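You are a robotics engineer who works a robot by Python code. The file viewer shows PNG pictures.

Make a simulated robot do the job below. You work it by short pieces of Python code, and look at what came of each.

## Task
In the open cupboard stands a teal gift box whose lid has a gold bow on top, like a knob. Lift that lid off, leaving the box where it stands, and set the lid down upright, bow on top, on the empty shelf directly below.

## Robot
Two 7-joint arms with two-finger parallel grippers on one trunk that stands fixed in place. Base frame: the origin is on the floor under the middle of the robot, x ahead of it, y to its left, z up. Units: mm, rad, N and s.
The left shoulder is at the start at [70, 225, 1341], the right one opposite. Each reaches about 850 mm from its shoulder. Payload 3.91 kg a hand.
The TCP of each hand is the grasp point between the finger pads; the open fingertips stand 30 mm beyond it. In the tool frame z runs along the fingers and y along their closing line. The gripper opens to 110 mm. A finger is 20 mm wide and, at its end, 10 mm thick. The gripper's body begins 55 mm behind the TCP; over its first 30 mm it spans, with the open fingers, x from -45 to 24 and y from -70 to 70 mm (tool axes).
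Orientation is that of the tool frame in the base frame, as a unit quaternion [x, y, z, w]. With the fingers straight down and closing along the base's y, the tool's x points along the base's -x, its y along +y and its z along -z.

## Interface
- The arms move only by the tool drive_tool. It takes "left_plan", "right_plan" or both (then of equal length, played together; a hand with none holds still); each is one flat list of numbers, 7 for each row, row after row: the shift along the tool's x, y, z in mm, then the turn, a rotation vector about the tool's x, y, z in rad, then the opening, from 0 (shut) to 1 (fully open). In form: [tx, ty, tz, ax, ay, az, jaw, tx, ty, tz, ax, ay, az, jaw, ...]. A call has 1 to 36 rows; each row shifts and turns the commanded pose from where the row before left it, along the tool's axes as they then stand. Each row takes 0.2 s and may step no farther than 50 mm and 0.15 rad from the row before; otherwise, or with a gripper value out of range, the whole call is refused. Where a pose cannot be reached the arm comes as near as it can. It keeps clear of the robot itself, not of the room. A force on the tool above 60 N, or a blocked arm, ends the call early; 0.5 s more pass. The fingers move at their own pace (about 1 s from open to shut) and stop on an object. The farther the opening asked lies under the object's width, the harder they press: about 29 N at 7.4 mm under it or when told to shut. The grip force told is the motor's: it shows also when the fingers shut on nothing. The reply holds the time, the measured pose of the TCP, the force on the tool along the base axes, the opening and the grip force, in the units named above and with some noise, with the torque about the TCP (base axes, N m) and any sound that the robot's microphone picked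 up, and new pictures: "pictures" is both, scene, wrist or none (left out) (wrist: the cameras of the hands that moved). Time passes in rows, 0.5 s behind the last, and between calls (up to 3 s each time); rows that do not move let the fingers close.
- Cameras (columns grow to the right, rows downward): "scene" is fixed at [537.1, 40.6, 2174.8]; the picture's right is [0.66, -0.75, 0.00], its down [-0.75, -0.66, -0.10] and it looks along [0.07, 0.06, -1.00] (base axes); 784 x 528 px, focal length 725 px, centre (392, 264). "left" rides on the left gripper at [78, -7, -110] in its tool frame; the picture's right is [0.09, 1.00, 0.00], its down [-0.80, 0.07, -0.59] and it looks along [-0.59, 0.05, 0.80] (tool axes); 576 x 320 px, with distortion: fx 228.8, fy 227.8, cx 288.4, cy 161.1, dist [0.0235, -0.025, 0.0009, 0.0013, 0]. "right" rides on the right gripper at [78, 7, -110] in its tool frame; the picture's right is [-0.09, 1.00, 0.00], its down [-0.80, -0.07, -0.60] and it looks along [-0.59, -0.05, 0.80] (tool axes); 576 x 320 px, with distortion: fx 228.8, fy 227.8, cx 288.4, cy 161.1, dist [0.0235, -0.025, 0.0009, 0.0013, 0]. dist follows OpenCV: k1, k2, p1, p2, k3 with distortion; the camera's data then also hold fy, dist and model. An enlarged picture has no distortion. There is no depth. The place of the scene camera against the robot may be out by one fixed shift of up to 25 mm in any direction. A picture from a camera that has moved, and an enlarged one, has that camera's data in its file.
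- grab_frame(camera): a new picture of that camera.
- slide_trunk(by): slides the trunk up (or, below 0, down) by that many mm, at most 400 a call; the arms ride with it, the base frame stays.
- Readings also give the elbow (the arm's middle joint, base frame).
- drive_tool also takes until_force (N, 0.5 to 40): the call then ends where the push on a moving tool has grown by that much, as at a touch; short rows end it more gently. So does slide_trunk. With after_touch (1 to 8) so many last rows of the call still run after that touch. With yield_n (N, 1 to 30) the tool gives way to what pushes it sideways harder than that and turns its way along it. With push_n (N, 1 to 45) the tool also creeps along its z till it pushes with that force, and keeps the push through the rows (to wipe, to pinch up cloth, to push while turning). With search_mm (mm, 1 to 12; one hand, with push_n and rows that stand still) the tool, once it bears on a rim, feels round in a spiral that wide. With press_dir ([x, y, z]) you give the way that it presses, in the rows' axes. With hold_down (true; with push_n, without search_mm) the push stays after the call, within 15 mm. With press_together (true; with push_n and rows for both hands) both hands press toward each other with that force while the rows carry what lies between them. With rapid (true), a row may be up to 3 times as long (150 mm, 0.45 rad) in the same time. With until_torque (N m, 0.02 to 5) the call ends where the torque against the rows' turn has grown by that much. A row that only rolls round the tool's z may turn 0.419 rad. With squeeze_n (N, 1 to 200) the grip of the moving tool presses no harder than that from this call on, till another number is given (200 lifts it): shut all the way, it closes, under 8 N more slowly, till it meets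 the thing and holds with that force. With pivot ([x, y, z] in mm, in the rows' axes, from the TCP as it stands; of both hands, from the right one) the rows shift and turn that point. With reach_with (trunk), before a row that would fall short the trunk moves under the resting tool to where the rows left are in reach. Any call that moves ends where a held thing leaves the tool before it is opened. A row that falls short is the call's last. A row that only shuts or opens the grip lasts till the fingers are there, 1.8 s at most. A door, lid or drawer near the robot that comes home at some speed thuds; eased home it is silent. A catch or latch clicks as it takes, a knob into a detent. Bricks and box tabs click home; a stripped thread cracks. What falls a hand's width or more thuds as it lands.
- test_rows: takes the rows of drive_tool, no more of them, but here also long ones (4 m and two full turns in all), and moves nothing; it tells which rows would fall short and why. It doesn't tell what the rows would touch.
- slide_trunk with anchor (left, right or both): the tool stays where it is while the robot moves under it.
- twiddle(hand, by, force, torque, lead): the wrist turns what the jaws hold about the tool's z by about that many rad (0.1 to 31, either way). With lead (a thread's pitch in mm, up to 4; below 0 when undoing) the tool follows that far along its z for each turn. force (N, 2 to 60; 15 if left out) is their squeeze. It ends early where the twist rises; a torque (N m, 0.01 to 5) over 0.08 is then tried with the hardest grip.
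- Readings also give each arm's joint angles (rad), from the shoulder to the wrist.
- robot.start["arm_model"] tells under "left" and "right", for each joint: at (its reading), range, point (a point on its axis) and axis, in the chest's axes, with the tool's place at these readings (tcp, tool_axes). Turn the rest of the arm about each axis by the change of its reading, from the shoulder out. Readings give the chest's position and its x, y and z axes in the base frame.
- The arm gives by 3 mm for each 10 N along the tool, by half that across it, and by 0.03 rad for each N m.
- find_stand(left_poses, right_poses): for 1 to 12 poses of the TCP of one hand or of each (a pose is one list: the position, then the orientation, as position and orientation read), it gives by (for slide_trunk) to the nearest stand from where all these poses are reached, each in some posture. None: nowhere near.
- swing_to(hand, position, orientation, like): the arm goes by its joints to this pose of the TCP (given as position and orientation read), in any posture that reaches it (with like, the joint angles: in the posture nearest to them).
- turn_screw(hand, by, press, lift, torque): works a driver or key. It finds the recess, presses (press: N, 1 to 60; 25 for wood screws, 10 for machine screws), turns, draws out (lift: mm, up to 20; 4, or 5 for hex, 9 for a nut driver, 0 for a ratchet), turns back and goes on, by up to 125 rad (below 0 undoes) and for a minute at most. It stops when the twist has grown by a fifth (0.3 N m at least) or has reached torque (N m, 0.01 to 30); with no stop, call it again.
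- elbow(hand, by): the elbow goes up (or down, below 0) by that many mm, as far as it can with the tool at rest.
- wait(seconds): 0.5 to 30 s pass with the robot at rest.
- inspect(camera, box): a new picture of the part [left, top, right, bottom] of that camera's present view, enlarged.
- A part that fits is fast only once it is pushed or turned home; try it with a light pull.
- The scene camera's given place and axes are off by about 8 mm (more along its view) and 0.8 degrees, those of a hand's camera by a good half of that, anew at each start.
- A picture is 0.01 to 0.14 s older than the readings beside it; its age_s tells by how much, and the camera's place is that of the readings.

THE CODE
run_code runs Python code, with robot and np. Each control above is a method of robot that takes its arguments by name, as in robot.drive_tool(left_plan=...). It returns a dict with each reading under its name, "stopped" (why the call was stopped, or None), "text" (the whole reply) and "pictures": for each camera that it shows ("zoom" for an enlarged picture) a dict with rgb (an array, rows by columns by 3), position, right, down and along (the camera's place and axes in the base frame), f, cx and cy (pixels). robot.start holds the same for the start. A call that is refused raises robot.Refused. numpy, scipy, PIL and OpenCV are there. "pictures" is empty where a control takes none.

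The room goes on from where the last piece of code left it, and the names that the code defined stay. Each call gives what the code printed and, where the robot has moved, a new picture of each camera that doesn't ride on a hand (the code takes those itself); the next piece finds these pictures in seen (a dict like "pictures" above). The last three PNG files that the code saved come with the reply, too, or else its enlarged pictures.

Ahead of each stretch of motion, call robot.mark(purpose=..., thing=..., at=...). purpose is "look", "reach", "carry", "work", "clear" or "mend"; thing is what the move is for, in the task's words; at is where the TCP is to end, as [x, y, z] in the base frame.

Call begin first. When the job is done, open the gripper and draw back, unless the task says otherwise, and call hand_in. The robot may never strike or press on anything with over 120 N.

Request:
begin()

```text
The code runs in /workdir/runs/start0.
t: 0.0
left_position: [483.8, 155.8, 1417.4]
left_orientation: [0.001, 1.0, 0.0, 0.001]
left_contact_force: [0.5, -0.2, -0.1]
left_wrist_torque: [0.01, 0.01, -0.03]
left_grip_width: 109.8
left_grasp_force: 0.0
left_joint angles: [2.794, 0.096, -2.55, 1.353, -1.464, 1.3, 2.222]
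left_elbow: [188.9, 242.6, 1616.8]
right_position: [483.6, -165.2, 1416.4]
right_orientation: [0.0, 1.0, 0.0, 0.003]
right_contact_force: [0.8, -0.2, 0.1]
right_wrist_torque: [-0.02, 0.01, -0.02]
right_grip_width: 110.0
right_grasp_force: 0.1
right_joint angles: [2.798, 0.124, -2.552, 1.368, -1.464, 1.279, 2.215]
right_elbow: [186.5, -252.7, 1616.5]
trunk travel left (down, up): [-836.0, 104.0]
chest position: [4.5, 0.7, 1340.8]
chest axes: [[1.0, -0.0002, -0.0038], [0.0002, 1.0, 0.0001], [0.0038, -0.0001, 1.0]]
at 0 s; pictures: scene
```

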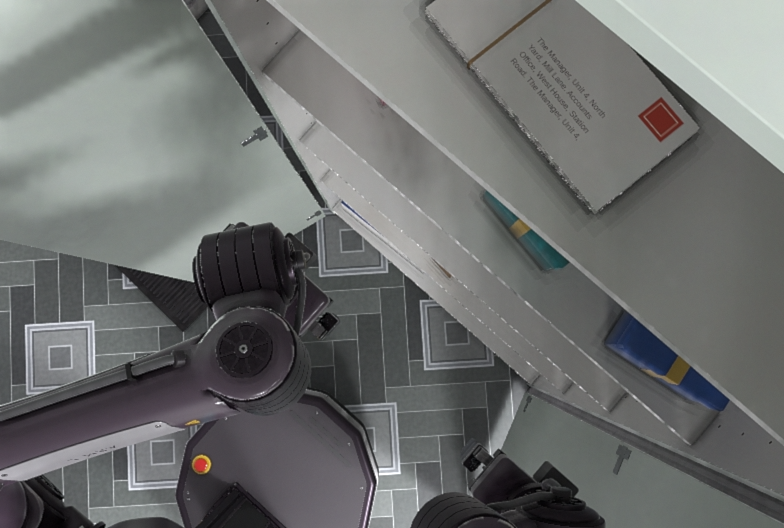

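```python
from PIL import Image
import json
print({k:(v if k!='pictures' else None) for k,v in robot.start.items()})
for c in ['left','right']:
    r=robot.grab_frame(camera=c)
    p=r['pictures'][c]
    print(c,{k:v for k,v in p.items() if k!='rgb'})
    Image.fromarray(p['rgb']).resize((1152,640),Image.LANCZOS).save(f'{c}.png')
p=robot.start['pictures']['scene']
print({k:v for k,v in p.items() if k!='rgb'})
r=robot.inspect(camera='scene',box=[440,140,740,440])
Image.fromarray(r['pictures']['zoom']['rgb']).save('z.png')
```

```text
{'stopped': None, 'text': 't: 0.0\nleft_position: [483.8, 155.8, 1417.4]\nleft_orientation: [0.001, 1.0, 0.0, 0.001]\nleft_contact_force: [0.5, -0.2, -0.1]\nleft_wrist_torque: [0.01, 0.01, -0.03]\nleft_grip_width: 109.8\nleft_grasp_force: 0.0\nleft_joint angles: [2.794, 0.096, -2.55, 1.353, -1.464, 1.3, 2.222]\nleft_elbow: [188.9, 242.6, 1616.8]\nright_position: [483.6, -165.2, 1416.4]\nright_orientation: [0.0, 1.0, 0.0, 0.003]\nright_contact_force: [0.8, -0.2, 0.1]\nright_wrist_torque: [-0.02, 0.01, -0.02]\nright_grip_width: 110.0\nright_grasp_force: 0.1\nright_joint angles: [2.798, 0.124, -2.552, 1.368, -1.464, 1.279, 2.215]\nright_elbow: [186.5, -252.7, 1616.5]\ntrunk travel left (down, up): [-836.0, 104.0]\nchest position: [4.5, 0.7, 1340.8]\nchest axes: [[1.0, -0.0002, -0.0038], [0.0002, 1.0, 0.0001], [0.0038, -0.0001, 1.0]]', 't': 0.0, 'left_position': [483.8, 155.8, 1417.4], 'left_orientation': [0.001, 1.0, 0.0, 0.001], 'left_contact_force': [0.5, -0.2, -0.1], 'left_wrist_torque': [0.01, 0.01, -0.03], 'left_grip_width': 109.8, 'left_grasp_force': 0.0, 'left_joint angles': [2.794, 0.096, -2.55, 1.353, -1.464, 1.3, 2.222], 'left_elbow': [188.9, 242.6, 1616.8], 'right_position': [483.6, -165.2, 1416.4], 'right_orientation': [0.0, 1.0, 0.0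, 0.003], 'right_contact_force': [0.8, -0.2, 0.1], 'right_wrist_torque': [-0.02, 0.01, -0.02], 'right_grip_width': 110.0, 'right_grasp_force': 0.1, 'right_joint angles': [2.798, 0.124, -2.552, 1.368, -1.464, 1.279, 2.215], 'right_elbow': [186.5, -252.7, 1616.5], 'trunk travel left (down, up)': [-836.0, 104.0], 'chest position': [4.5, 0.7, 1340.8], 'chest axes': [[1.0, -0.0002, -0.0038], [0.0002, 1.0, 0.0001], [0.0038, -0.0001, 1.0]], 'pictures': None, 'arm_model': {'left': {'at': [2.7948, 0.09547, -2.55045, 1.35315, -1.46451, 1.30027, 2.22111], 'range': [[-1.15192, 2.96706], [-0.40143, 2.56563], [-2.56563, 2.56563], [0.03491, 2.51327], [-1.46608, 1.46608], [-2.00713, 2.00713], [-3.00197, 3.00197]], 'point': [[64.9, 155.1, 0.4], [64.9, 225.1, 0.4], [95.1, 233.7, 84.8], [181.4, 242.6, 277.1], [427.6, 98.4, 290.3], [471.6, 155.9, 270.6], [472.0, 155.8, 215.6]], 'axis': [[0.0, -1.0, 0.0001], [-0.9417, 0.0, 0.3364], [-0.3348, -0.0955, -0.9374], [0.4982, 0.8265, -0.2621], [-0.1542, -0.213, -0.9648], [-0.7956, 0.6058, -0.0066], [-0.008, 0.0004, 1.0]], 'slides': [False, False, False, False, False, False, False], 'tcp': [473.1, 155.8, 80.6], 'tool_axes': [[-1.0, 0.0006, -0.008], [0.0006, 1.0, -0.0004], [0.008, -0.0004, -1.0]]}, 'right': {'at': [2.79794, 0.12322, -2.55097, 1.36816, -1.46416, 1.2788, 2.21517], 'range': [[-1.15192, 2.96706], [-0.40143, 2.56563], [-2.56563, 2.56563], [0.03491, 2.51327], [-1.46608, 1.46608], [-2.00713, 2.00713], [-3.00197, 3.00197]], 'point': [[64.9, -154.9, 0.5], [64.9, -224.9, 0.5], [94.7, -236.0, 84.7], [180.3, -250.7, 276.9], [427.5, -108.1, 290.5], [470.9, -165.5, 269.3], [471.6, -165.4, 214.3]], 'axis': [[0.0, -1.0, 0.0001], [0.9428, 0.0, -0.3334], [0.3308, -0.1229, 0.9357], [-0.491, 0.8243, 0.2819], [0.1619, -0.2315, 0.9592], [0.7988, 0.6015, 0.0103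], [0.0117, 0.0016, -0.9999]], 'slides': [False, False, False, False, False, False, False], 'tcp': [473.2, -165.1, 79.3], 'tool_axes': [[-0.9999, -0.0009, -0.0117], [-0.001, 1.0, 0.0016], [0.0117, 0.0016, -0.9999]]}}}
left {'position': array([ 406.2,  148.2, 1526.4]), 'right': array([-8.880e-02,  9.961e-01,  1.000e-04]), 'down': array([0.8006, 0.0714, 0.595 ]), 'along': array([ 0.5927,  0.0529, -0.8038]), 'f': 228.8, 'cx': 288.4, 'cy': 161.1, 'fy': 227.8, 'dist': array([ 0.0235, -0.025 ,  0.0009,  0.0013,  0.    ]), 'model': 'radial', 'age_s': 0.037}
right {'position': array([ 405.5, -160. , 1526.6]), 'right': array([0.0878, 0.9962, 0.0017]), 'down': array([ 0.7982, -0.0713,  0.5982]), 'along': array([ 0.5959, -0.0512, -0.8013]), 'f': 228.8, 'cx': 288.4, 'cy': 161.1, 'fy': 227.8, 'dist': array([ 0.0235, -0.025 ,  0.0009,  0.0013,  0.    ]), 'model': 'radial', 'age_s': 0.023}
{'position': array([ 537.1,   40.6, 2174.8]), 'right': array([ 0.6592, -0.7519,  0.    ]), 'down': array([-0.7483, -0.656 , -0.0985]), 'along': array([ 0.074 ,  0.0649, -0.9951]), 'f': 725.3, 'cx': 392.0, 'cy': 264.0, 'age_s': 0.024}
at 0 s; pictures: left.png, right.png, z.png
```

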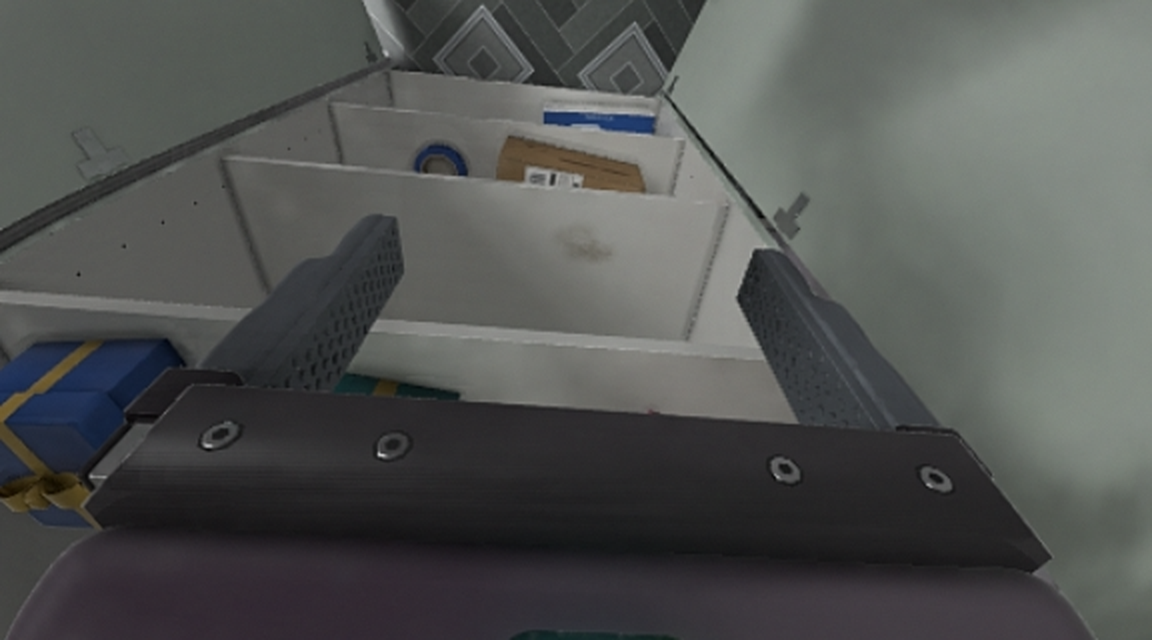

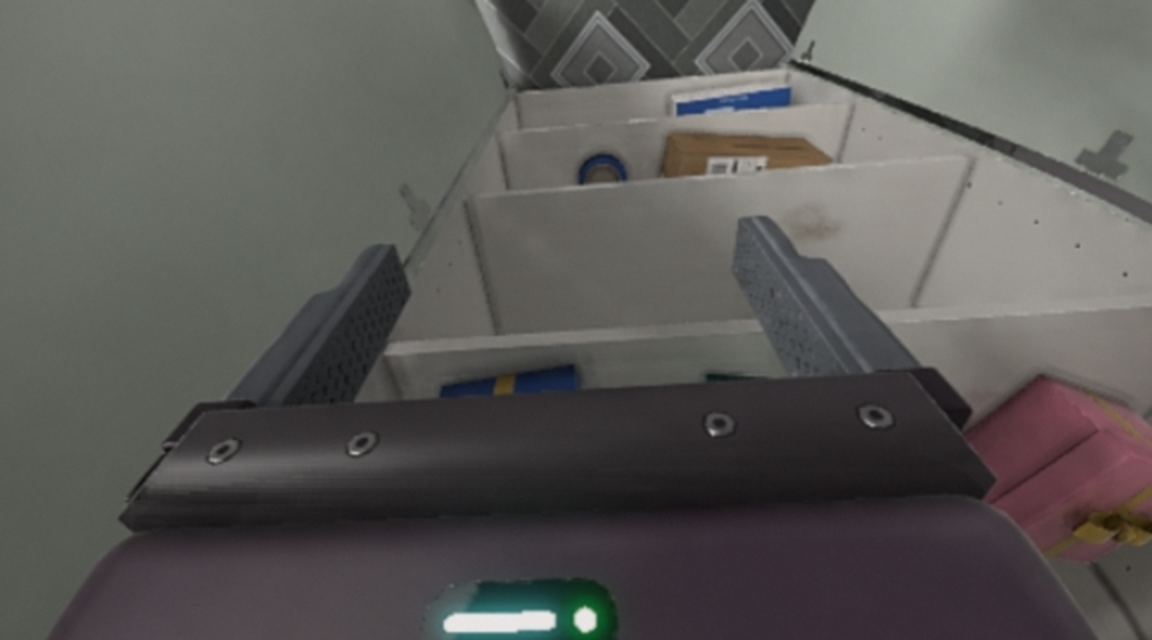

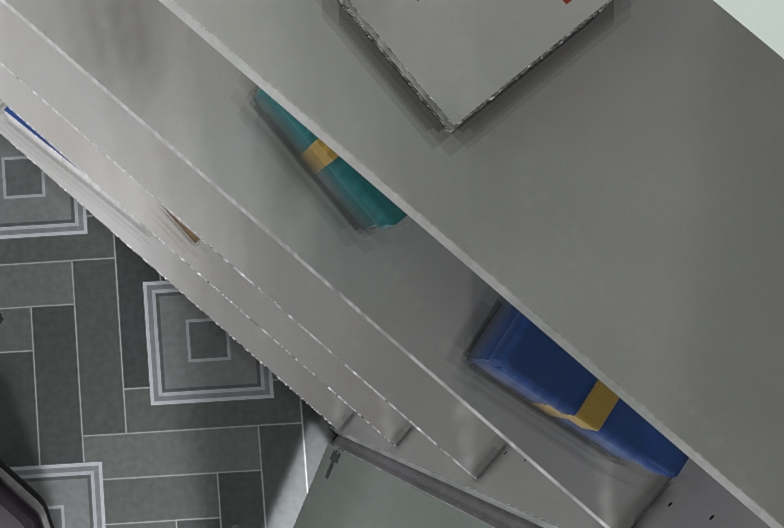

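```python
import cv2
from scipy.spatial.transform import Rotation as Rot
def ray(p,u,v):
    if 'dist' in p and p.get('dist') is not None:
        K=np.array([[p['f'],0,p['cx']],[0,p.get('fy',p['f']),p['cy']],[0,0,1]])
        x,y=cv2.undistortPoints(np.array([[[u,v]]],float),K,np.array(p['dist']))[0,0]
    else:
        x=(u-p['cx'])/p['f'];y=(v-p['cy'])/p.get('fy',p['f'])
    d=x*np.array(p['right'])+y*np.array(p['down'])+np.array(p['along'])
    return np.array(p['position'],float),d/np.linalg.norm(d)
def tri(*rs):
    A=np.zeros((3,3));b=np.zeros(3)
    for o,d in rs:
        M=np.eye(3)-np.outer(d,d);A+=M;b+=M@o
    X=np.linalg.solve(A,b)
    return X.round(1),[round(float(np.linalg.norm(np.cross(X-o,d))),1) for o,d in rs]
def onplane(r,ax,val):
    o,d=r;return (o+d*(val-o[ax])/d[ax]).round(1)
def proj(p,X):
    X=np.array(X,float)-p['position']
    c=np.array([X@p['right'],X@p['down'],X@p['along']])
    if p.get('dist') is not None:
        K=np.array([[p['f'],0,p['cx']],[0,p.get('fy',p['f']),p['cy']],[0,0,1]])
        return cv2.projectPoints(c[None],np.zeros(3),np.zeros(3),K,np.array(p['dist']))[0][0,0]
    return np.array([p['cx']+p['f']*c[0]/c[2],p['cy']+p.get('fy',p['f'])*c[1]/c[2]])
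L0=robot.grab_frame(camera='left')['pictures']['left'];R0=robot.grab_frame(camera='right')['pictures']['right'];S0=robot.grab_frame(camera='scene')['pictures']['scene']
print('B right',tri(ray(L0,111,78),ray(R0,234,99)))
print('B left',tri(ray(L0,364,100.5),ray(R0,486.5,77.5)))
print('C right',tri(ray(L0,165,50.5),ray(R0,249.5,66.5)))
print('C left',tri(ray(L0,341.5,69.5),ray(R0,426,51.5)))
print('stain',tri(ray(L0,292,122),ray(R0,406,110),ray(S0,380,102)))
Image.fromarray(S0['rgb']).resize((1568,1056),Image.LANCZOS).save('s.png')
zl=robot.inspect(camera='left',box=[0,120,260,300])['pictures']['zoom']
zr=robot.inspect(camera='right',box=[316,120,576,300])['pictures']['zoom']
Image.fromarray(zl['rgb']).save('zl.png');Image.fromarray(zr['rgb']).save('zr.png')
```

```text
B right (array([ 654.9, -349. ,  846.5]), [2.6, 2.6])
B left (array([663.3, 411.1, 827.9]), [1.8, 1.8])
C right (array([ 653. , -351.1,  474.4]), [3.3, 3.3])
C left (array([666.3, 409.8, 454.6]), [1.6, 1.6])
stain (array([841.6, 279.4, 703.4]), [82.0, 29.6, 104.2])
at 0 s; pictures: s.png, zl.png, zr.png
```

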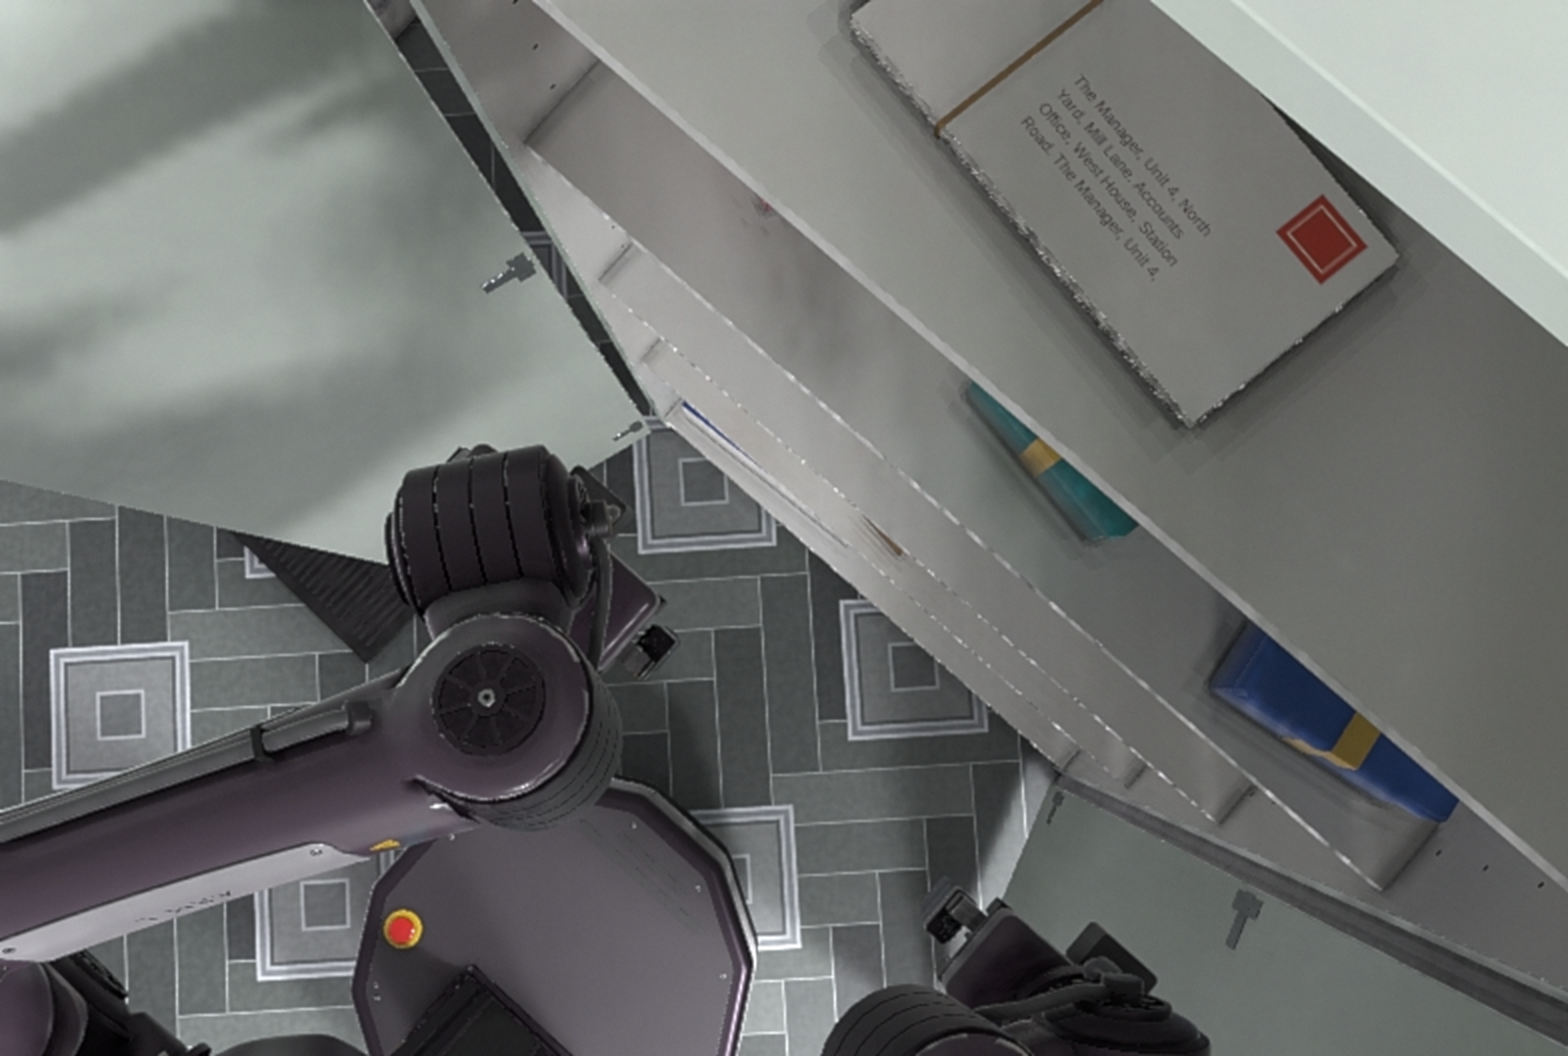

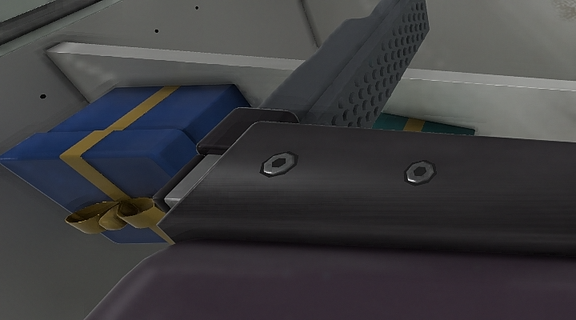

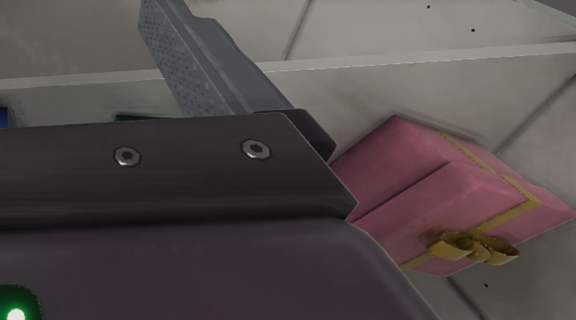

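```python
print('A right',tri(ray(zl,46,49),ray(R0,192.5,177),ray(S0,691,444.5)), tri(ray(zl,46,49),ray(R0,192.5,177)))
print('B right',tri(ray(L0,111,78),ray(R0,234,99),ray(S0,607.5,411)))
print('B left',tri(ray(L0,364,100.5),ray(R0,486.5,77.5),ray(S0,299,141)))
for z in [1190,1210,1230]:
    print(z,onplane(ray(S0,691,444.5),2,z),onplane(ray(S0,263,73.5),2,z))
    print('  teal',onplane(ray(S0,483,195),2,z),onplane(ray(S0,547,271),2,z),onplane(ray(zl,475,129),2,z),onplane(ray(zr,116,116),2,z))
for z in [1550,1580,1600]:
    print(z,onplane(ray(S0,266,0),2,z),onplane(ray(S0,783,447),2,z))
zs=robot.inspect(camera='scene',box=[460,170,600,290])['pictures']['zoom']
Image.fromarray(zs['rgb']).save('zs.png')
print(zs['rgb'].shape)
```

```text
A right (array([ 674.7, -360.9, 1200.5]), [13.7, 5.5, 18.5]) (array([ 657.6, -354.5, 1213.2]), [0.9, 0.9])
B right (array([ 676.8, -360.4,  812.5]), [17.4, 6.1, 21.3])
B left (array([685.2, 430.4, 791. ]), [10.6, 11.9, 17.0])
1190 [ 691.2 -353.8 1190. ] [ 692.9  417.5 1190. ]
  teal [ 764.8   73.5 1190. ] [ 742.4  -60.4 1190. ] [ 755.7   59.  1190. ] [ 734.5  -58.5 1190. ]
1210 [ 688.1 -345.8 1210. ] [ 689.7  409.8 1210. ]
  teal [ 760.2   72.9 1210. ] [ 738.2  -58.3 1210. ] [ 734.9   64.3 1210. ] [ 715.   -64.5 1210. ]
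1230 [ 684.9 -337.8 1230. ] [ 686.5  402.2 1230. ]
  teal [ 755.5   72.2 1230. ] [ 734.1  -56.3 1230. ] [ 714.1   69.6 1230. ] [ 695.4  -70.5 1230. ]
1550 [ 688.1  323.5 1550. ] [ 684.5 -269.3 1550. ]
1580 [ 680.9  309.9 1580. ] [ 677.4 -254.5 1580. ]
1600 [ 676.   300.8 1600. ] [ 672.7 -244.5 1600. ]
(528, 784, 3)
at 0 s; pictures: zs.png
```

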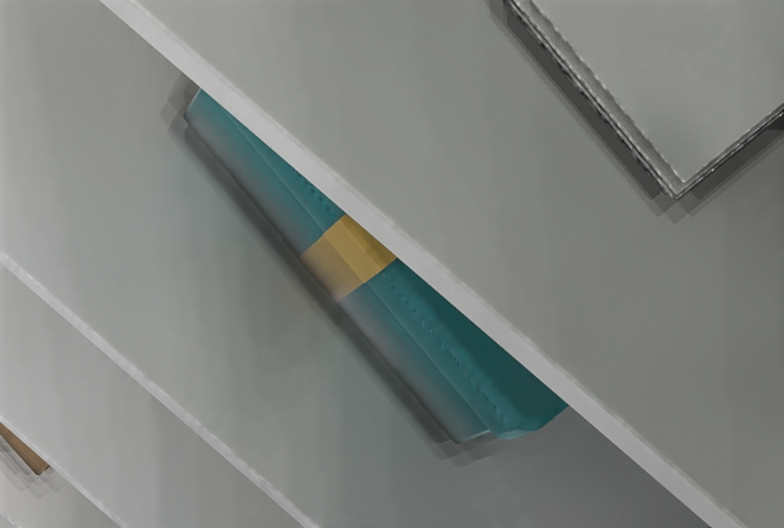

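```python
zl2=robot.inspect(camera='left',box=[0,205,100,275])['pictures']['zoom']
zr2=robot.inspect(camera='right',box=[486,225,576,295])['pictures']['zoom']
Image.fromarray(zl2['rgb']).resize((zl2['rgb'].shape[1]*2,zl2['rgb'].shape[0]*2),Image.LANCZOS).save('zl.png');Image.fromarray(zr2['rgb']).resize((zr2['rgb'].shape[1]*2,zr2['rgb'].shape[0]*2),Image.LANCZOS).save('zr.png')
zs2=robot.inspect(camera='scene',box=[170,200,390,360])['pictures']['zoom']
Image.fromarray(zs2['rgb']).save('zs.png')
def tool_R(pitch,yaw,camtop=False):
    z=np.array([np.cos(pitch)*np.cos(yaw),np.cos(pitch)*np.sin(yaw),-np.sin(pitch)])
    y=np.array([-np.sin(yaw),np.cos(yaw),0.])*(-1 if camtop else 1)
    return np.column_stack([np.cross(y,z),y,z])
for ct in [False,True]:
  for pd in [25,35,45]:
    q=Rot.from_matrix(tool_R(np.radians(pd),np.radians(-9),ct)).as_quat().tolist()
    out=[]
    for poses in ([[790,-10,1330]+q,[560,25,1380]+q],[[770,-10,895]+q,[560,25,940]+q]):
        out.append(robot.find_stand(left_poses=poses)['text'])
    print(ct,pd,out)
```

```text
False 25 ['by: 0.0', 'by: -300.0']
False 35 ['by: 100.0', 'by: -300.0']
False 45 ['by: 100.0', 'by: -300.0']
True 25 ['by: 0.0', 'by: -300.0']
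True 35 ['by: 100.0', 'by: -300.0']
True 45 ['by: 100.0', 'by: -300.0']
at 0 s; pictures: scene, zl.png, zr.png, zs.png
```

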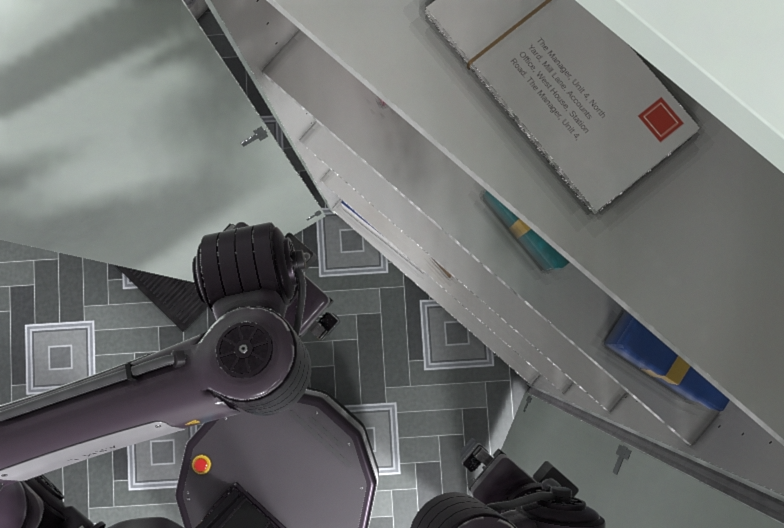

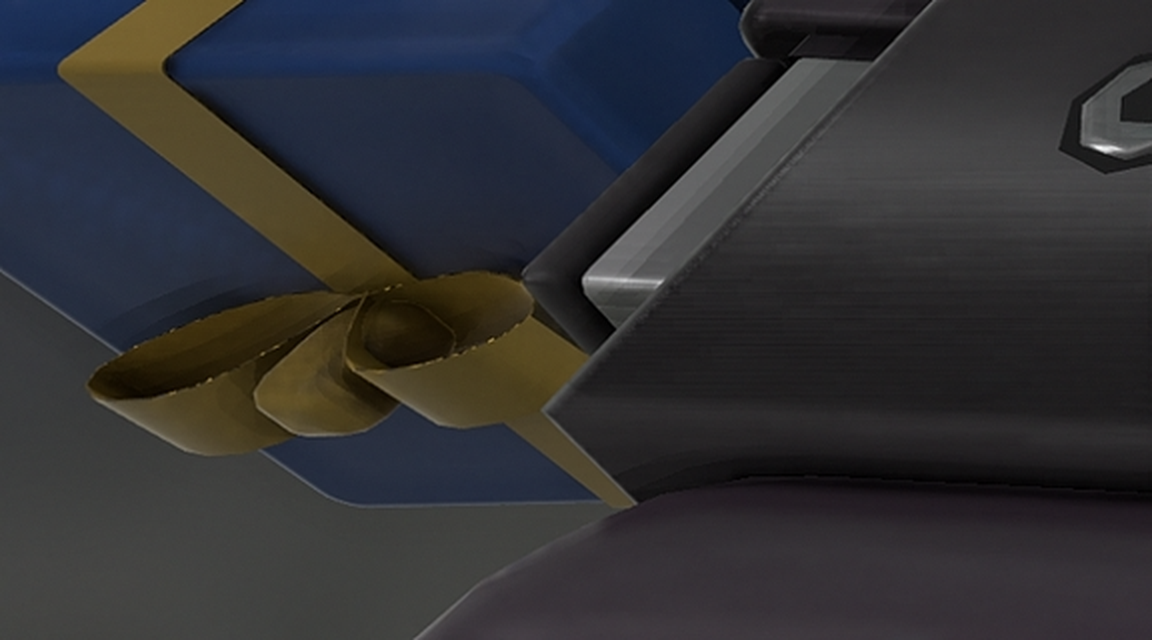

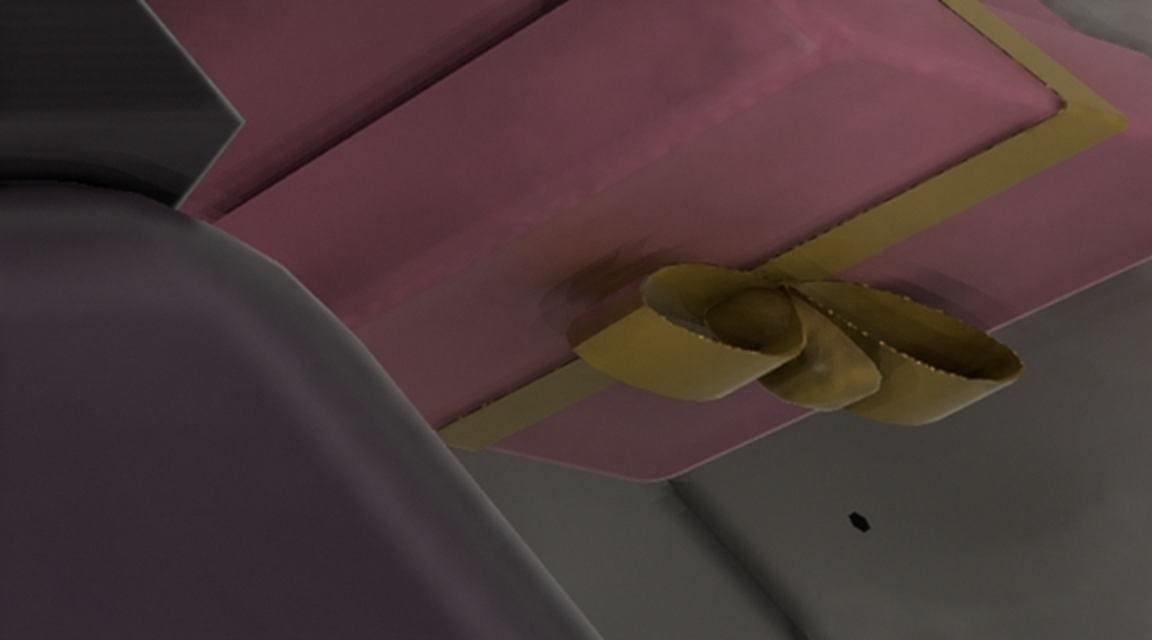

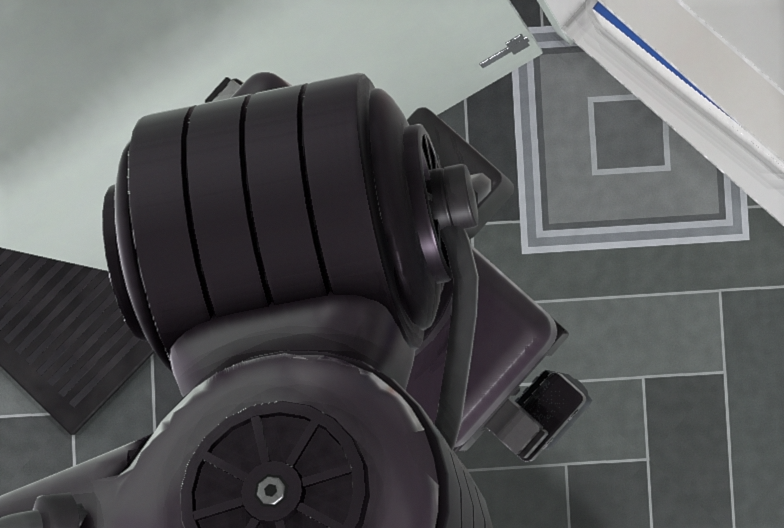

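```python
from scipy.optimize import least_squares
AM=robot.start['arm_model']
def fk(side,q,chest=np.array([4.5,0.7,1340.8])):
    m=AM[side];R=np.eye(3);t=np.zeros(3);pts=[]
    for i in range(7):
        a=np.array(m['axis'][i]);a/=np.linalg.norm(a);p=np.array(m['point'][i])
        pts.append(R@p+t+chest)
        Ri=Rot.from_rotvec(a*(q[i]-m['at'][i])).as_matrix()
        t=R@(p-Ri@p)+t;R=R@Ri
    return R@np.array(m['tcp'])+t+chest,R@np.array(m['tool_axes']).T,np.array(pts)
def ik(side,P,Rm,q0,chest=np.array([4.5,0.7,1340.8]),w=1.0):
    rg=np.array(AM[side]['range'])
    def f(q):
        p,R,_=fk(side,q,chest)
        return np.r_[p-P,200*Rot.from_matrix(R@Rm.T).as_rotvec(),w*(q-q0)]
    s=least_squares(f,np.clip(q0,rg[:,0]+1e-3,rg[:,1]-1e-3),bounds=(rg[:,0],rg[:,1]))
    return s.x,np.linalg.norm(s.fun[:6])
def plan(p0,R0_,wps,step=40,astep=0.12):
    # wps: list of (pos,R,jaw[,n]); returns rows
    rows=[];p=np.array(p0,float);R=R0_.copy()
    for w in wps:
        P,Rm,j=np.array(w[0],float),w[1],w[2]
        rv=Rot.from_matrix(R.T@Rm).as_rotvec()
        n=w[3] if len(w)>3 else max(1,int(np.ceil(max(np.linalg.norm(P-p)/step,np.linalg.norm(rv)/astep))))
        dp=(P-p)/n
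        for i in range(n):
            rows.append(list(R.T@dp)+list(rv/n)+[j])
            R=R@Rot.from_rotvec(rv/n).as_matrix();p=p+dp
    return rows
def flat(rows): return [float(x) for r in rows for x in r]
def pose(r,side='left'): return np.array(r[side+'_position']),Rot.from_quat(r[side+'_orientation']).as_matrix()
p0,Rm0=pose(robot.start)
q0=np.array(robot.start['left_joint angles'])
for ct in [False,True]:
  for pd in [25,30,35,40]:
    Rg=tool_R(np.radians(pd),np.radians(-12),ct)
    q=q0.copy()
    rv=Rot.from_matrix(Rm0.T@Rg).as_rotvec()
    P1=np.array([600,30,1390.]);P2=np.array([780,-10,1335.])
    for s in np.linspace(0,1,12):
        q,e=ik('left',p0+(P1-p0)*s,Rm0@Rot.from_rotvec(rv*s).as_matrix(),q)
    a=(q.round(2),round(e,1),fk('left',q)[2][3].round())
    for s in np.linspace(0,1,6):
        q,e=ik('left',P1+(P2-P1)*s,Rg,q)
    print(ct,pd,a,q.round(2),round(e,1),fk('left',q)[2][3].round())
    rows=plan(p0,Rm0,[(P1,Rg,1),(P2,Rg,1)],astep=0.14)
    if len(rows)<=36: print(robot.test_rows(left_plan=flat(rows))['text'])
```

```text
False 25 (array([ 2.61,  0.36, -2.2 ,  1.87, -0.76, -0.23,  2.89]), np.float64(0.0), array([ 224.,  315., 1583.])) [ 2.17  0.01 -2.33  1.06 -0.51 -0.08  2.66] 0.0 [ 325.  215. 1499.]
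every row is in reach
False 30 (array([ 2.61,  0.34, -2.19,  1.82, -0.79, -0.11,  2.87]), np.float64(0.0), array([ 224.,  312., 1584.])) [ 2.16 -0.02 -2.32  0.99 -0.56  0.05  2.64] 0.0 [ 326.  205. 1497.]
every row is in reach
False 35 (array([ 2.61,  0.33, -2.17,  1.76, -0.82,  0.01,  2.85]), np.float64(0.0), array([ 226.,  307., 1585.])) [ 2.15 -0.06 -2.33  0.89 -0.61  0.19  2.62] 0.0 [ 326.  192. 1494.]
every row is in reach
False 40 (array([ 2.6 ,  0.3 , -2.17,  1.69, -0.86,  0.13,  2.82]), np.float64(0.0), array([ 229.,  300., 1585.])) [ 2.13 -0.12 -2.36  0.76 -0.66  0.34  2.6 ] 0.0 [ 328.  175. 1487.]
every row is in reach
True 25 (array([ 2.15, -0.4 ,  1.76,  0.03,  1.47,  0.22,  1.78]), np.float64(140.4), array([ 309.,  127., 1494.])) [ 1.85 -0.39  1.41  0.03  0.89 -0.02  1.83] 47.1 [ 342.  129. 1423.]
left hand would fall short: row 6, 7, 8, 9, 10, 11, 12, 13, 14, 15, 16, 17, 18, 19, 20, 21, 22, 23, 24, 25, 26, 27 (row 6: joint 5, 7 at its end (1 is at the shoulder); short by 8.0 mm and 0.14 rad; another posture of the arm reaches the last pose; with reach_with the robot looks for a place from which the rows are in reach)
True 30 (array([ 2.14, -0.33,  2.24,  0.03,  1.47,  0.67,  1.66]), np.float64(128.9), array([ 320.,  143., 1486.])) [ 1.86 -0.38  1.46  0.03  0.94 -0.02  1.79] 34.8 [ 342.  132. 1426.]
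left hand would fall short: row 6, 7, 8, 9, 10, 11, 12, 13, 14, 15, 16, 17, 18, 19, 20, 21, 22, 23, 24, 25, 26, 27 (row 6: joint 5, 7 at its end (1 is at the shoulder); short by 8.0 mm and 0.14 rad; another posture of the arm reaches the last pose; with reach_with the robot looks for a place from which the rows are in reach)
True 35 (array([ 2.11, -0.29,  2.54,  0.03,  1.47,  0.94,  1.59]), np.float64(117.3), array([ 327.,  151., 1478.])) [ 1.87 -0.37  1.49  0.03  1.   -0.03  1.76] 22.2 [ 342.  135. 1429.]
left hand would fall short: row 6, 7, 8, 9, 10, 11, 12, 13, 14, 15, 16, 17, 18, 19, 20, 21, 22, 23, 24, 25, 26, 27 (row 6: joint 5, 7 at its end (1 is at the shoulder); short by 8.0 mm and 0.14 rad; another posture of the arm reaches the last pose; with reach_with the robot looks for a place from which the rows are in reach)
True 40 (array([ 2.07, -0.4 ,  0.68,  0.03,  1.47, -1.04,  1.84]), np.float64(110.6), array([ 308.,  120., 1491.])) [ 1.89 -0.37  1.52  0.03  1.04 -0.03  1.74] 9.3 [ 342.  137. 1432.]
left hand would fall short: row 6, 7, 8, 9, 10, 11, 12, 13, 14, 15, 16, 17, 18, 19, 20, 21, 22, 23, 24, 25, 26, 27 (row 6: joint 5, 7 at its end (1 is at the shoulder); short by 8.0 mm and 0.14 rad; another posture of the arm reaches the last pose; with reach_with the robot looks for a place from which the rows are in reach)
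at 0 s; pictures: scene
```

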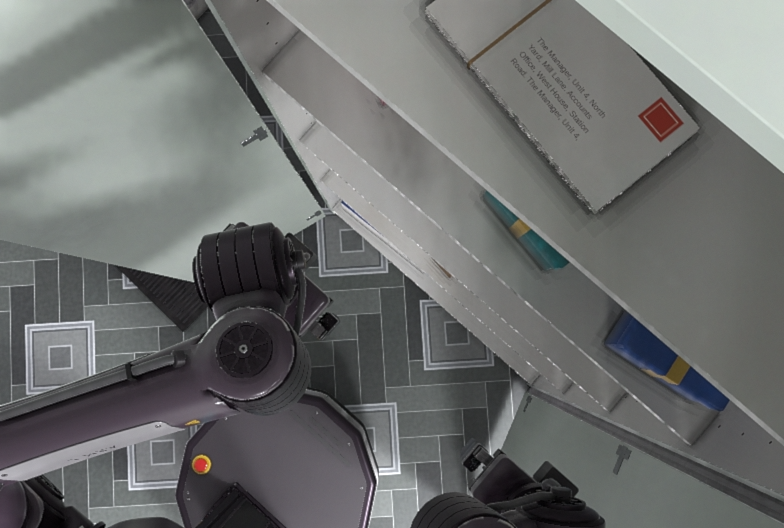

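```python
def rows_from_poses(p0,R0_,poses):
    rows=[];p=np.array(p0,float);R=R0_.copy()
    for P,Rm,j in poses:
        rows.append(list(R.T@(np.array(P)-p))+list(Rot.from_matrix(R.T@Rm).as_rotvec())+[j]);p=np.array(P,float);R=Rm
    return rows
def ease(n):
    v=np.minimum(1,np.minimum(np.arange(1,n+1),np.arange(n,0,-1))/2.5);return np.cumsum(v)/v.sum()
def line(p0,R0_,P,Rm,j,n):
    rv=Rot.from_matrix(R0_.T@Rm).as_rotvec()
    return [(np.array(p0)+(np.array(P)-p0)*s,R0_@Rot.from_rotvec(rv*s).as_matrix(),j) for s in ease(n)]
def showhand(p,name,k=2):
    im=Image.fromarray(p['rgb'][::-1,::-1]);im.resize((im.width*k,im.height*k),Image.LANCZOS).save(name)
Rg=tool_R(np.radians(35),np.radians(-9))
P1=np.array([620,20,1385.])
rows=rows_from_poses(p0,Rm0,line(p0,Rm0,P1,Rg,1,10))
print(robot.test_rows(left_plan=flat(rows))['text'])
robot.mark(purpose='reach',thing='gold bow of the teal gift box lid',at=P1.tolist())
r=robot.drive_tool(left_plan=flat(rows),pictures='wrist')
print(r['text'])
cmdP,cmdR=P1.copy(),Rg.copy()
L1=robot.grab_frame(camera='left')['pictures']['left']
Image.fromarray(L1['rgb']).resize((1152,640),Image.LANCZOS).save('l1.png')
```

```text
every row is in reach
t: 3.1
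left_position: [619.3, 20.1, 1385.6]
left_orientation: [0.07, 0.885, -0.037, 0.46]
left_contact_force: [0.0, 0.0, -0.1]
left_wrist_torque: [0.0, 0.0, -0.03]
left_grip_width: 109.8
left_grasp_force: 0.1
left_joint angles: [2.463, 0.323, -2.016, 1.665, -0.986, -0.073, 2.801]
left_elbow: [259.0, 305.0, 1563.4]
right_position: [484.1, -165.5, 1416.3]
right_orientation: [0.0, 1.0, 0.0, 0.003]
right_contact_force: [0.2, -0.2, 0.5]
right_wrist_torque: [-0.03, 0.03, 0.04]
right_grip_width: 110.0
right_grasp_force: 0.1
right_joint angles: [2.798, 0.122, -2.553, 1.368, -1.466, 1.281, 2.213]
right_elbow: [186.5, -252.7, 1616.5]
left joints allow a turn about the tool's z of: [6.109, -0.349]
trunk travel left (down, up): [-836.0, 104.0]
chest position: [5.5, -0.2, 1340.0]
chest axes: [[1.0, 0.0, -0.0042], [0.0, 1.0, 0.0002], [0.0042, -0.0002, 1.0]]
at 3 s; pictures: scene, l1.png
```

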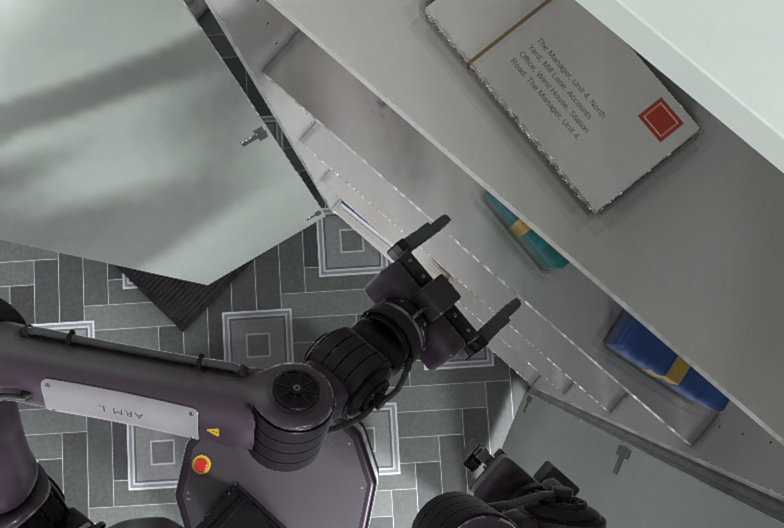

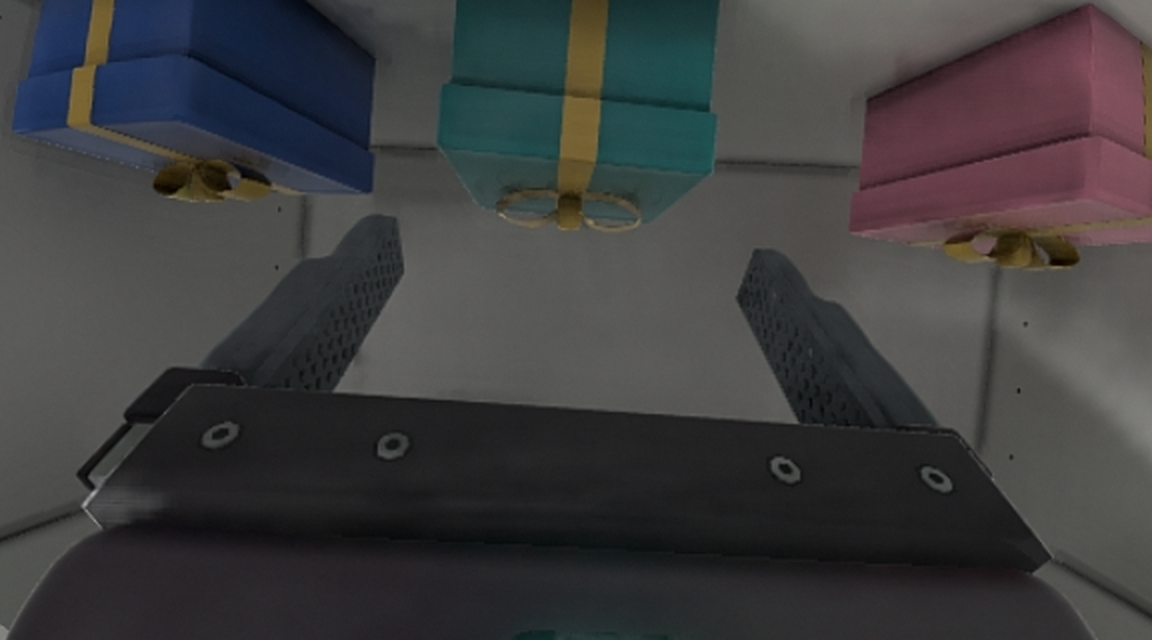

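```python
Z1=robot.inspect(camera='left',box=[200,0,380,125])['pictures']['zoom']
print({k:v for k,v in Z1.items() if k!='rgb'},Z1['rgb'].shape)
def save(p,name,k=2,gain=1.6):
    a=np.clip(p['rgb'].astype(float)*gain,0,255).astype(np.uint8)
    im=Image.fromarray(a);im.resize((im.width*k,im.height*k),Image.LANCZOS).save(name)
save(Z1,'z1.png')
Z1b=robot.inspect(camera='left',box=[235,75,335,130])['pictures']['zoom']
save(Z1b,'z1b.png')
print({k:v for k,v in L1.items() if k!='rgb'})
```

```text
{'position': array([ 484.8,   34.5, 1383.1]), 'right': array([ 0.1057,  0.9919, -0.0707]), 'down': array([-0.0154,  0.0727,  0.9972]), 'along': array([ 0.9943, -0.1044,  0.0229]), 'f': 583.5, 'cx': 284.3, 'cy': 412.1, 'age_s': 0.034} (320, 576, 3)
{'position': array([ 484.8,   34.5, 1383.1]), 'right': array([ 0.1057,  0.9919, -0.0707]), 'down': array([-0.0154,  0.0727,  0.9972]), 'along': array([ 0.9943, -0.1044,  0.0229]), 'f': 228.8, 'cx': 288.4, 'cy': 161.1, 'fy': 227.8, 'dist': array([ 0.0235, -0.025 ,  0.0009,  0.0013,  0.    ]), 'model': 'radial', 'age_s': 0.034}
at 3 s; pictures: z1.png, z1b.png
```

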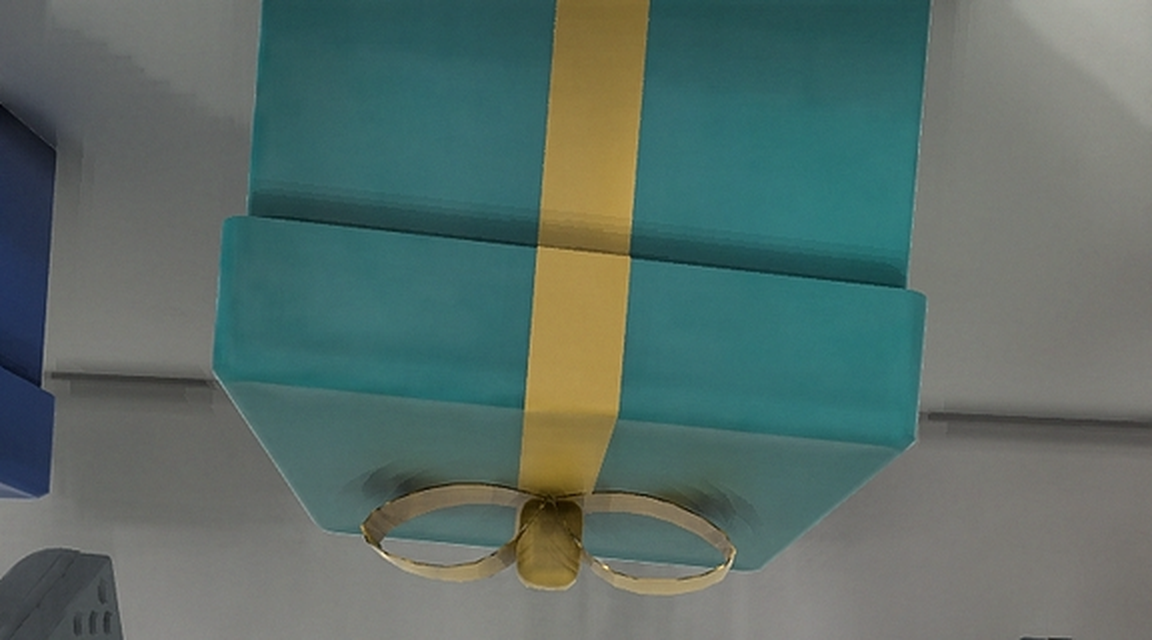

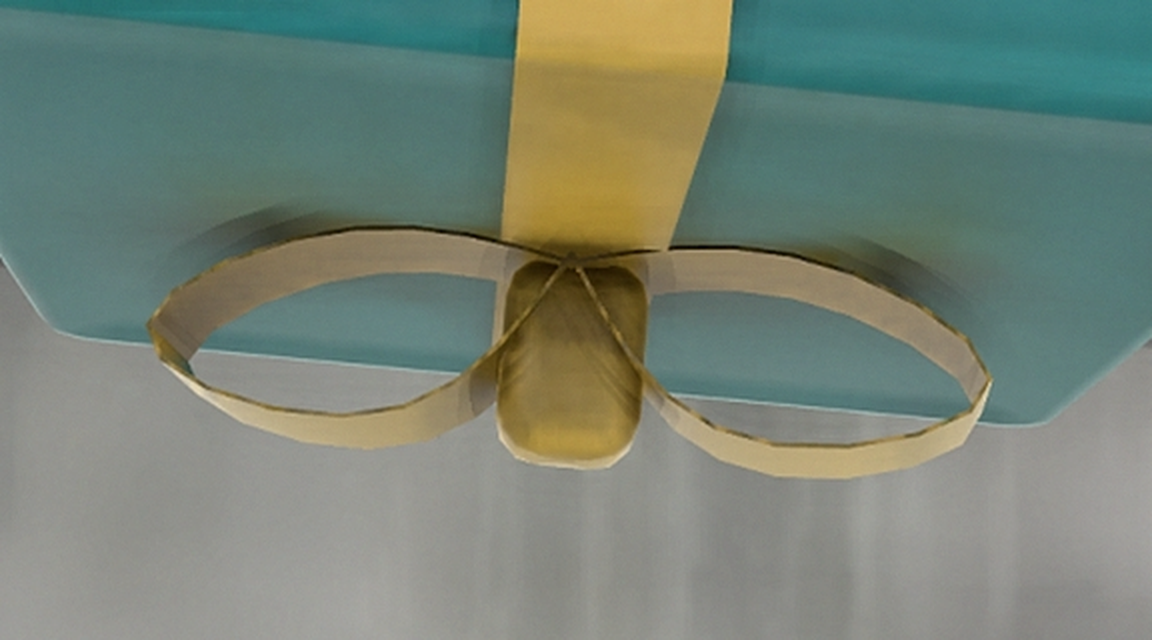

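```python
def boxpt(x,a,b,z):
    cx,cy,yaw=x[:3]
    return np.array([cx+a*np.cos(yaw)-b*np.sin(yaw),cy+a*np.sin(yaw)+b*np.cos(yaw),z])
def res(x,zs=1212):
    cx,cy,yaw,W,D,zt,h,g=x[:8];o=[]
    for (a,b,z),uv in [((-D/2,-W/2,zt-h),(224,215)),((-D/2,W/2,zt-h),(928,294)),((-D/2,-W/2,zt),(211,375)),((-D/2,W/2,zt),(919,449)),((D/2,-W/2,zt),(319,531)),((D/2,W/2,zt),(765,572))]:
        o+=list((proj(Z1,boxpt(x,a,b,z))-np.array(uv)/2)/1.5)
    o+=list((proj(zl,boxpt(x,-D/2+g,W/2-g,zs))-np.array([475,129]))/5)
    o+=list((proj(zr,boxpt(x,-D/2+g,-W/2+g,zs))-np.array([116,116]))/5)
    o.append((g-3.5)/1)
    return o
for zsh in [1205,1212,1219]:
    s=least_squares(res,[790,-10,-0.15,140,140,1320,30,3],args=(zsh,))
    print(zsh,s.x.round(2),np.round(s.fun,1))
    x=s.x
    n=np.array([np.cos(x[2]),np.sin(x[2]),0])
    def onbow(p,u,v,off=0):
        o,d=ray(p,u,v);c=np.array([x[0],x[1],0])+n*off;return (o+d*((c-o)@n)/(d@n)).round(1)
    print(' loops',onbow(Z1b,148/2,325/2,-10),onbow(Z1b,992/2,382/2,-10),'knot',onbow(Z1b,497/2,400/2),onbow(Z1b,643/2,400/2),onbow(Z1b,565/2,468/2),'base',onbow(Z1b,572/2,258/2,-10))
    print(' back wall/shelf line',onplane(ray(Z1,25,188),2,zsh),onplane(ray(Z1,570,212),2,zsh))
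```

```text
1205 [ 7.92200e+02 -7.66000e+00 -1.70000e-01  1.45100e+02  1.38880e+02
  1.30445e+03  3.19500e+01  3.85000e+00] [-0.3  1.   0.7 -1.   0.7  1.3 -0.2 -1.4 -1.   0.5 -0.6 -0.5  1.4  0.
 -0.1 -0.5  0.3]
 loops [ 774.   -53.7 1318.5] [ 790.5   40.6 1316.8] knot [ 790.7  -16.4 1321.6] [7.9360e+02 3.0000e-01 1.3201e+03] [ 792.1   -8.1 1328.8] base [ 782.1   -7.6 1306.9]
 back wall/shelf line [1001.3 -276.1 1205. ] [1014.2  213.9 1205. ]
1212 [ 7.86650e+02 -6.90000e+00 -1.70000e-01  1.42500e+02  1.36410e+02
  1.30588e+03  3.13700e+01  3.64000e+00] [-0.3  1.   0.7 -1.   0.6  1.3 -0.2 -1.4 -1.   0.5 -0.6 -0.5  1.   0.3
  0.5 -0.2  0.1]
 loops [ 768.6  -52.1 1319.7] [ 784.8   40.5 1318. ] knot [ 785.1  -15.5 1322.7] [7.8800e+02 1.0000e+00 1.3213e+03] [ 786.6   -7.3 1329.8] base [ 776.5   -6.8 1308.3]
 back wall/shelf line [ 981.  -263.9 1212. ] [ 993.4  206.9 1212. ]
1219 [ 7.81170e+02 -6.15000e+00 -1.70000e-01  1.39930e+02  1.33960e+02
  1.30728e+03  3.07900e+01  3.42000e+00] [-0.3  1.   0.8 -1.   0.6  1.3 -0.2 -1.4 -1.   0.5 -0.6 -0.5  0.7  0.6
  1.2  0.  -0.1]
 loops [ 763.3  -50.4 1320.9] [ 779.2   40.4 1319.2] knot [ 779.7  -14.6 1323.8] [ 782.5    1.6 1322.4] [ 781.1   -6.6 1330.7] base [ 771.    -6.  1309.7]
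 back wall/shelf line [ 960.7 -251.6 1219. ] [ 972.6  199.8 1219. ]
at 3 s; pictures: none, as the robot has not moved
```

```python
Rg=tool_R(np.radians(35),-0.17)
G=np.array([771,-4.5,1335.5])
P2=G-50*Rg[:,2]
pm,Rmm=pose(r)
rows=rows_from_poses(cmdP,cmdR,line(cmdP,cmdR,P2,Rg,1,5))
print(robot.test_rows(left_plan=flat(rows+[[0,0,50,0,0,0,1]]))['text'])
robot.mark(purpose='reach',thing='gold bow of the teal gift box lid',at=G.tolist())
r=robot.drive_tool(left_plan=flat(rows))
cmdP,cmdR=P2.copy(),Rg.copy()
print(P2,r['text'])
L2=robot.grab_frame(camera='left')['pictures']['left']
save(L2,'l2.png')
Z2=robot.inspect(camera='left',box=[130,0,450,178])['pictures']['zoom']
save(Z2,'z2.png')
Z2b=robot.inspect(camera='left',box=[215,65,355,143])['pictures']['zoom']
save(Z2b,'z2b.png')
```

```text
every row is in reach
[ 730.63281117    2.42930335 1364.17882182] t: 4.7
left_position: [728.4, 2.6, 1365.0]
left_orientation: [0.073, 0.885, -0.038, 0.459]
left_contact_force: [0.8, -0.4, 0.3]
left_wrist_torque: [-0.03, 0.02, 0.02]
left_grip_width: 109.8
left_grasp_force: 0.0
left_joint angles: [2.215, 0.136, -2.025, 1.161, -0.883, -0.03, 2.536]
left_elbow: [313.9, 247.1, 1513.7]
right_position: [483.2, -165.6, 1416.9]
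right_orientation: [0.0, 1.0, 0.0, 0.003]
right_contact_force: [-0.7, 0.7, 0.3]
right_wrist_torque: [0.0, -0.01, -0.02]
right_grip_width: 110.0
right_grasp_force: 0.2
right_joint angles: [2.801, 0.124, -2.552, 1.37, -1.468, 1.281, 2.211]
right_elbow: [185.2, -249.8, 1617.9]
left joints allow a turn about the tool's z of: [5.934, -3.491]
trunk travel left (down, up): [-836.0, 104.0]
chest position: [5.5, -0.3, 1339.6]
chest axes: [[1.0, 0.0, -0.0043], [0.0, 1.0, 0.0002], [0.0043, -0.0002, 1.0]]
at 5 s; pictures: scene, l2.png, z2.png, z2b.png
```

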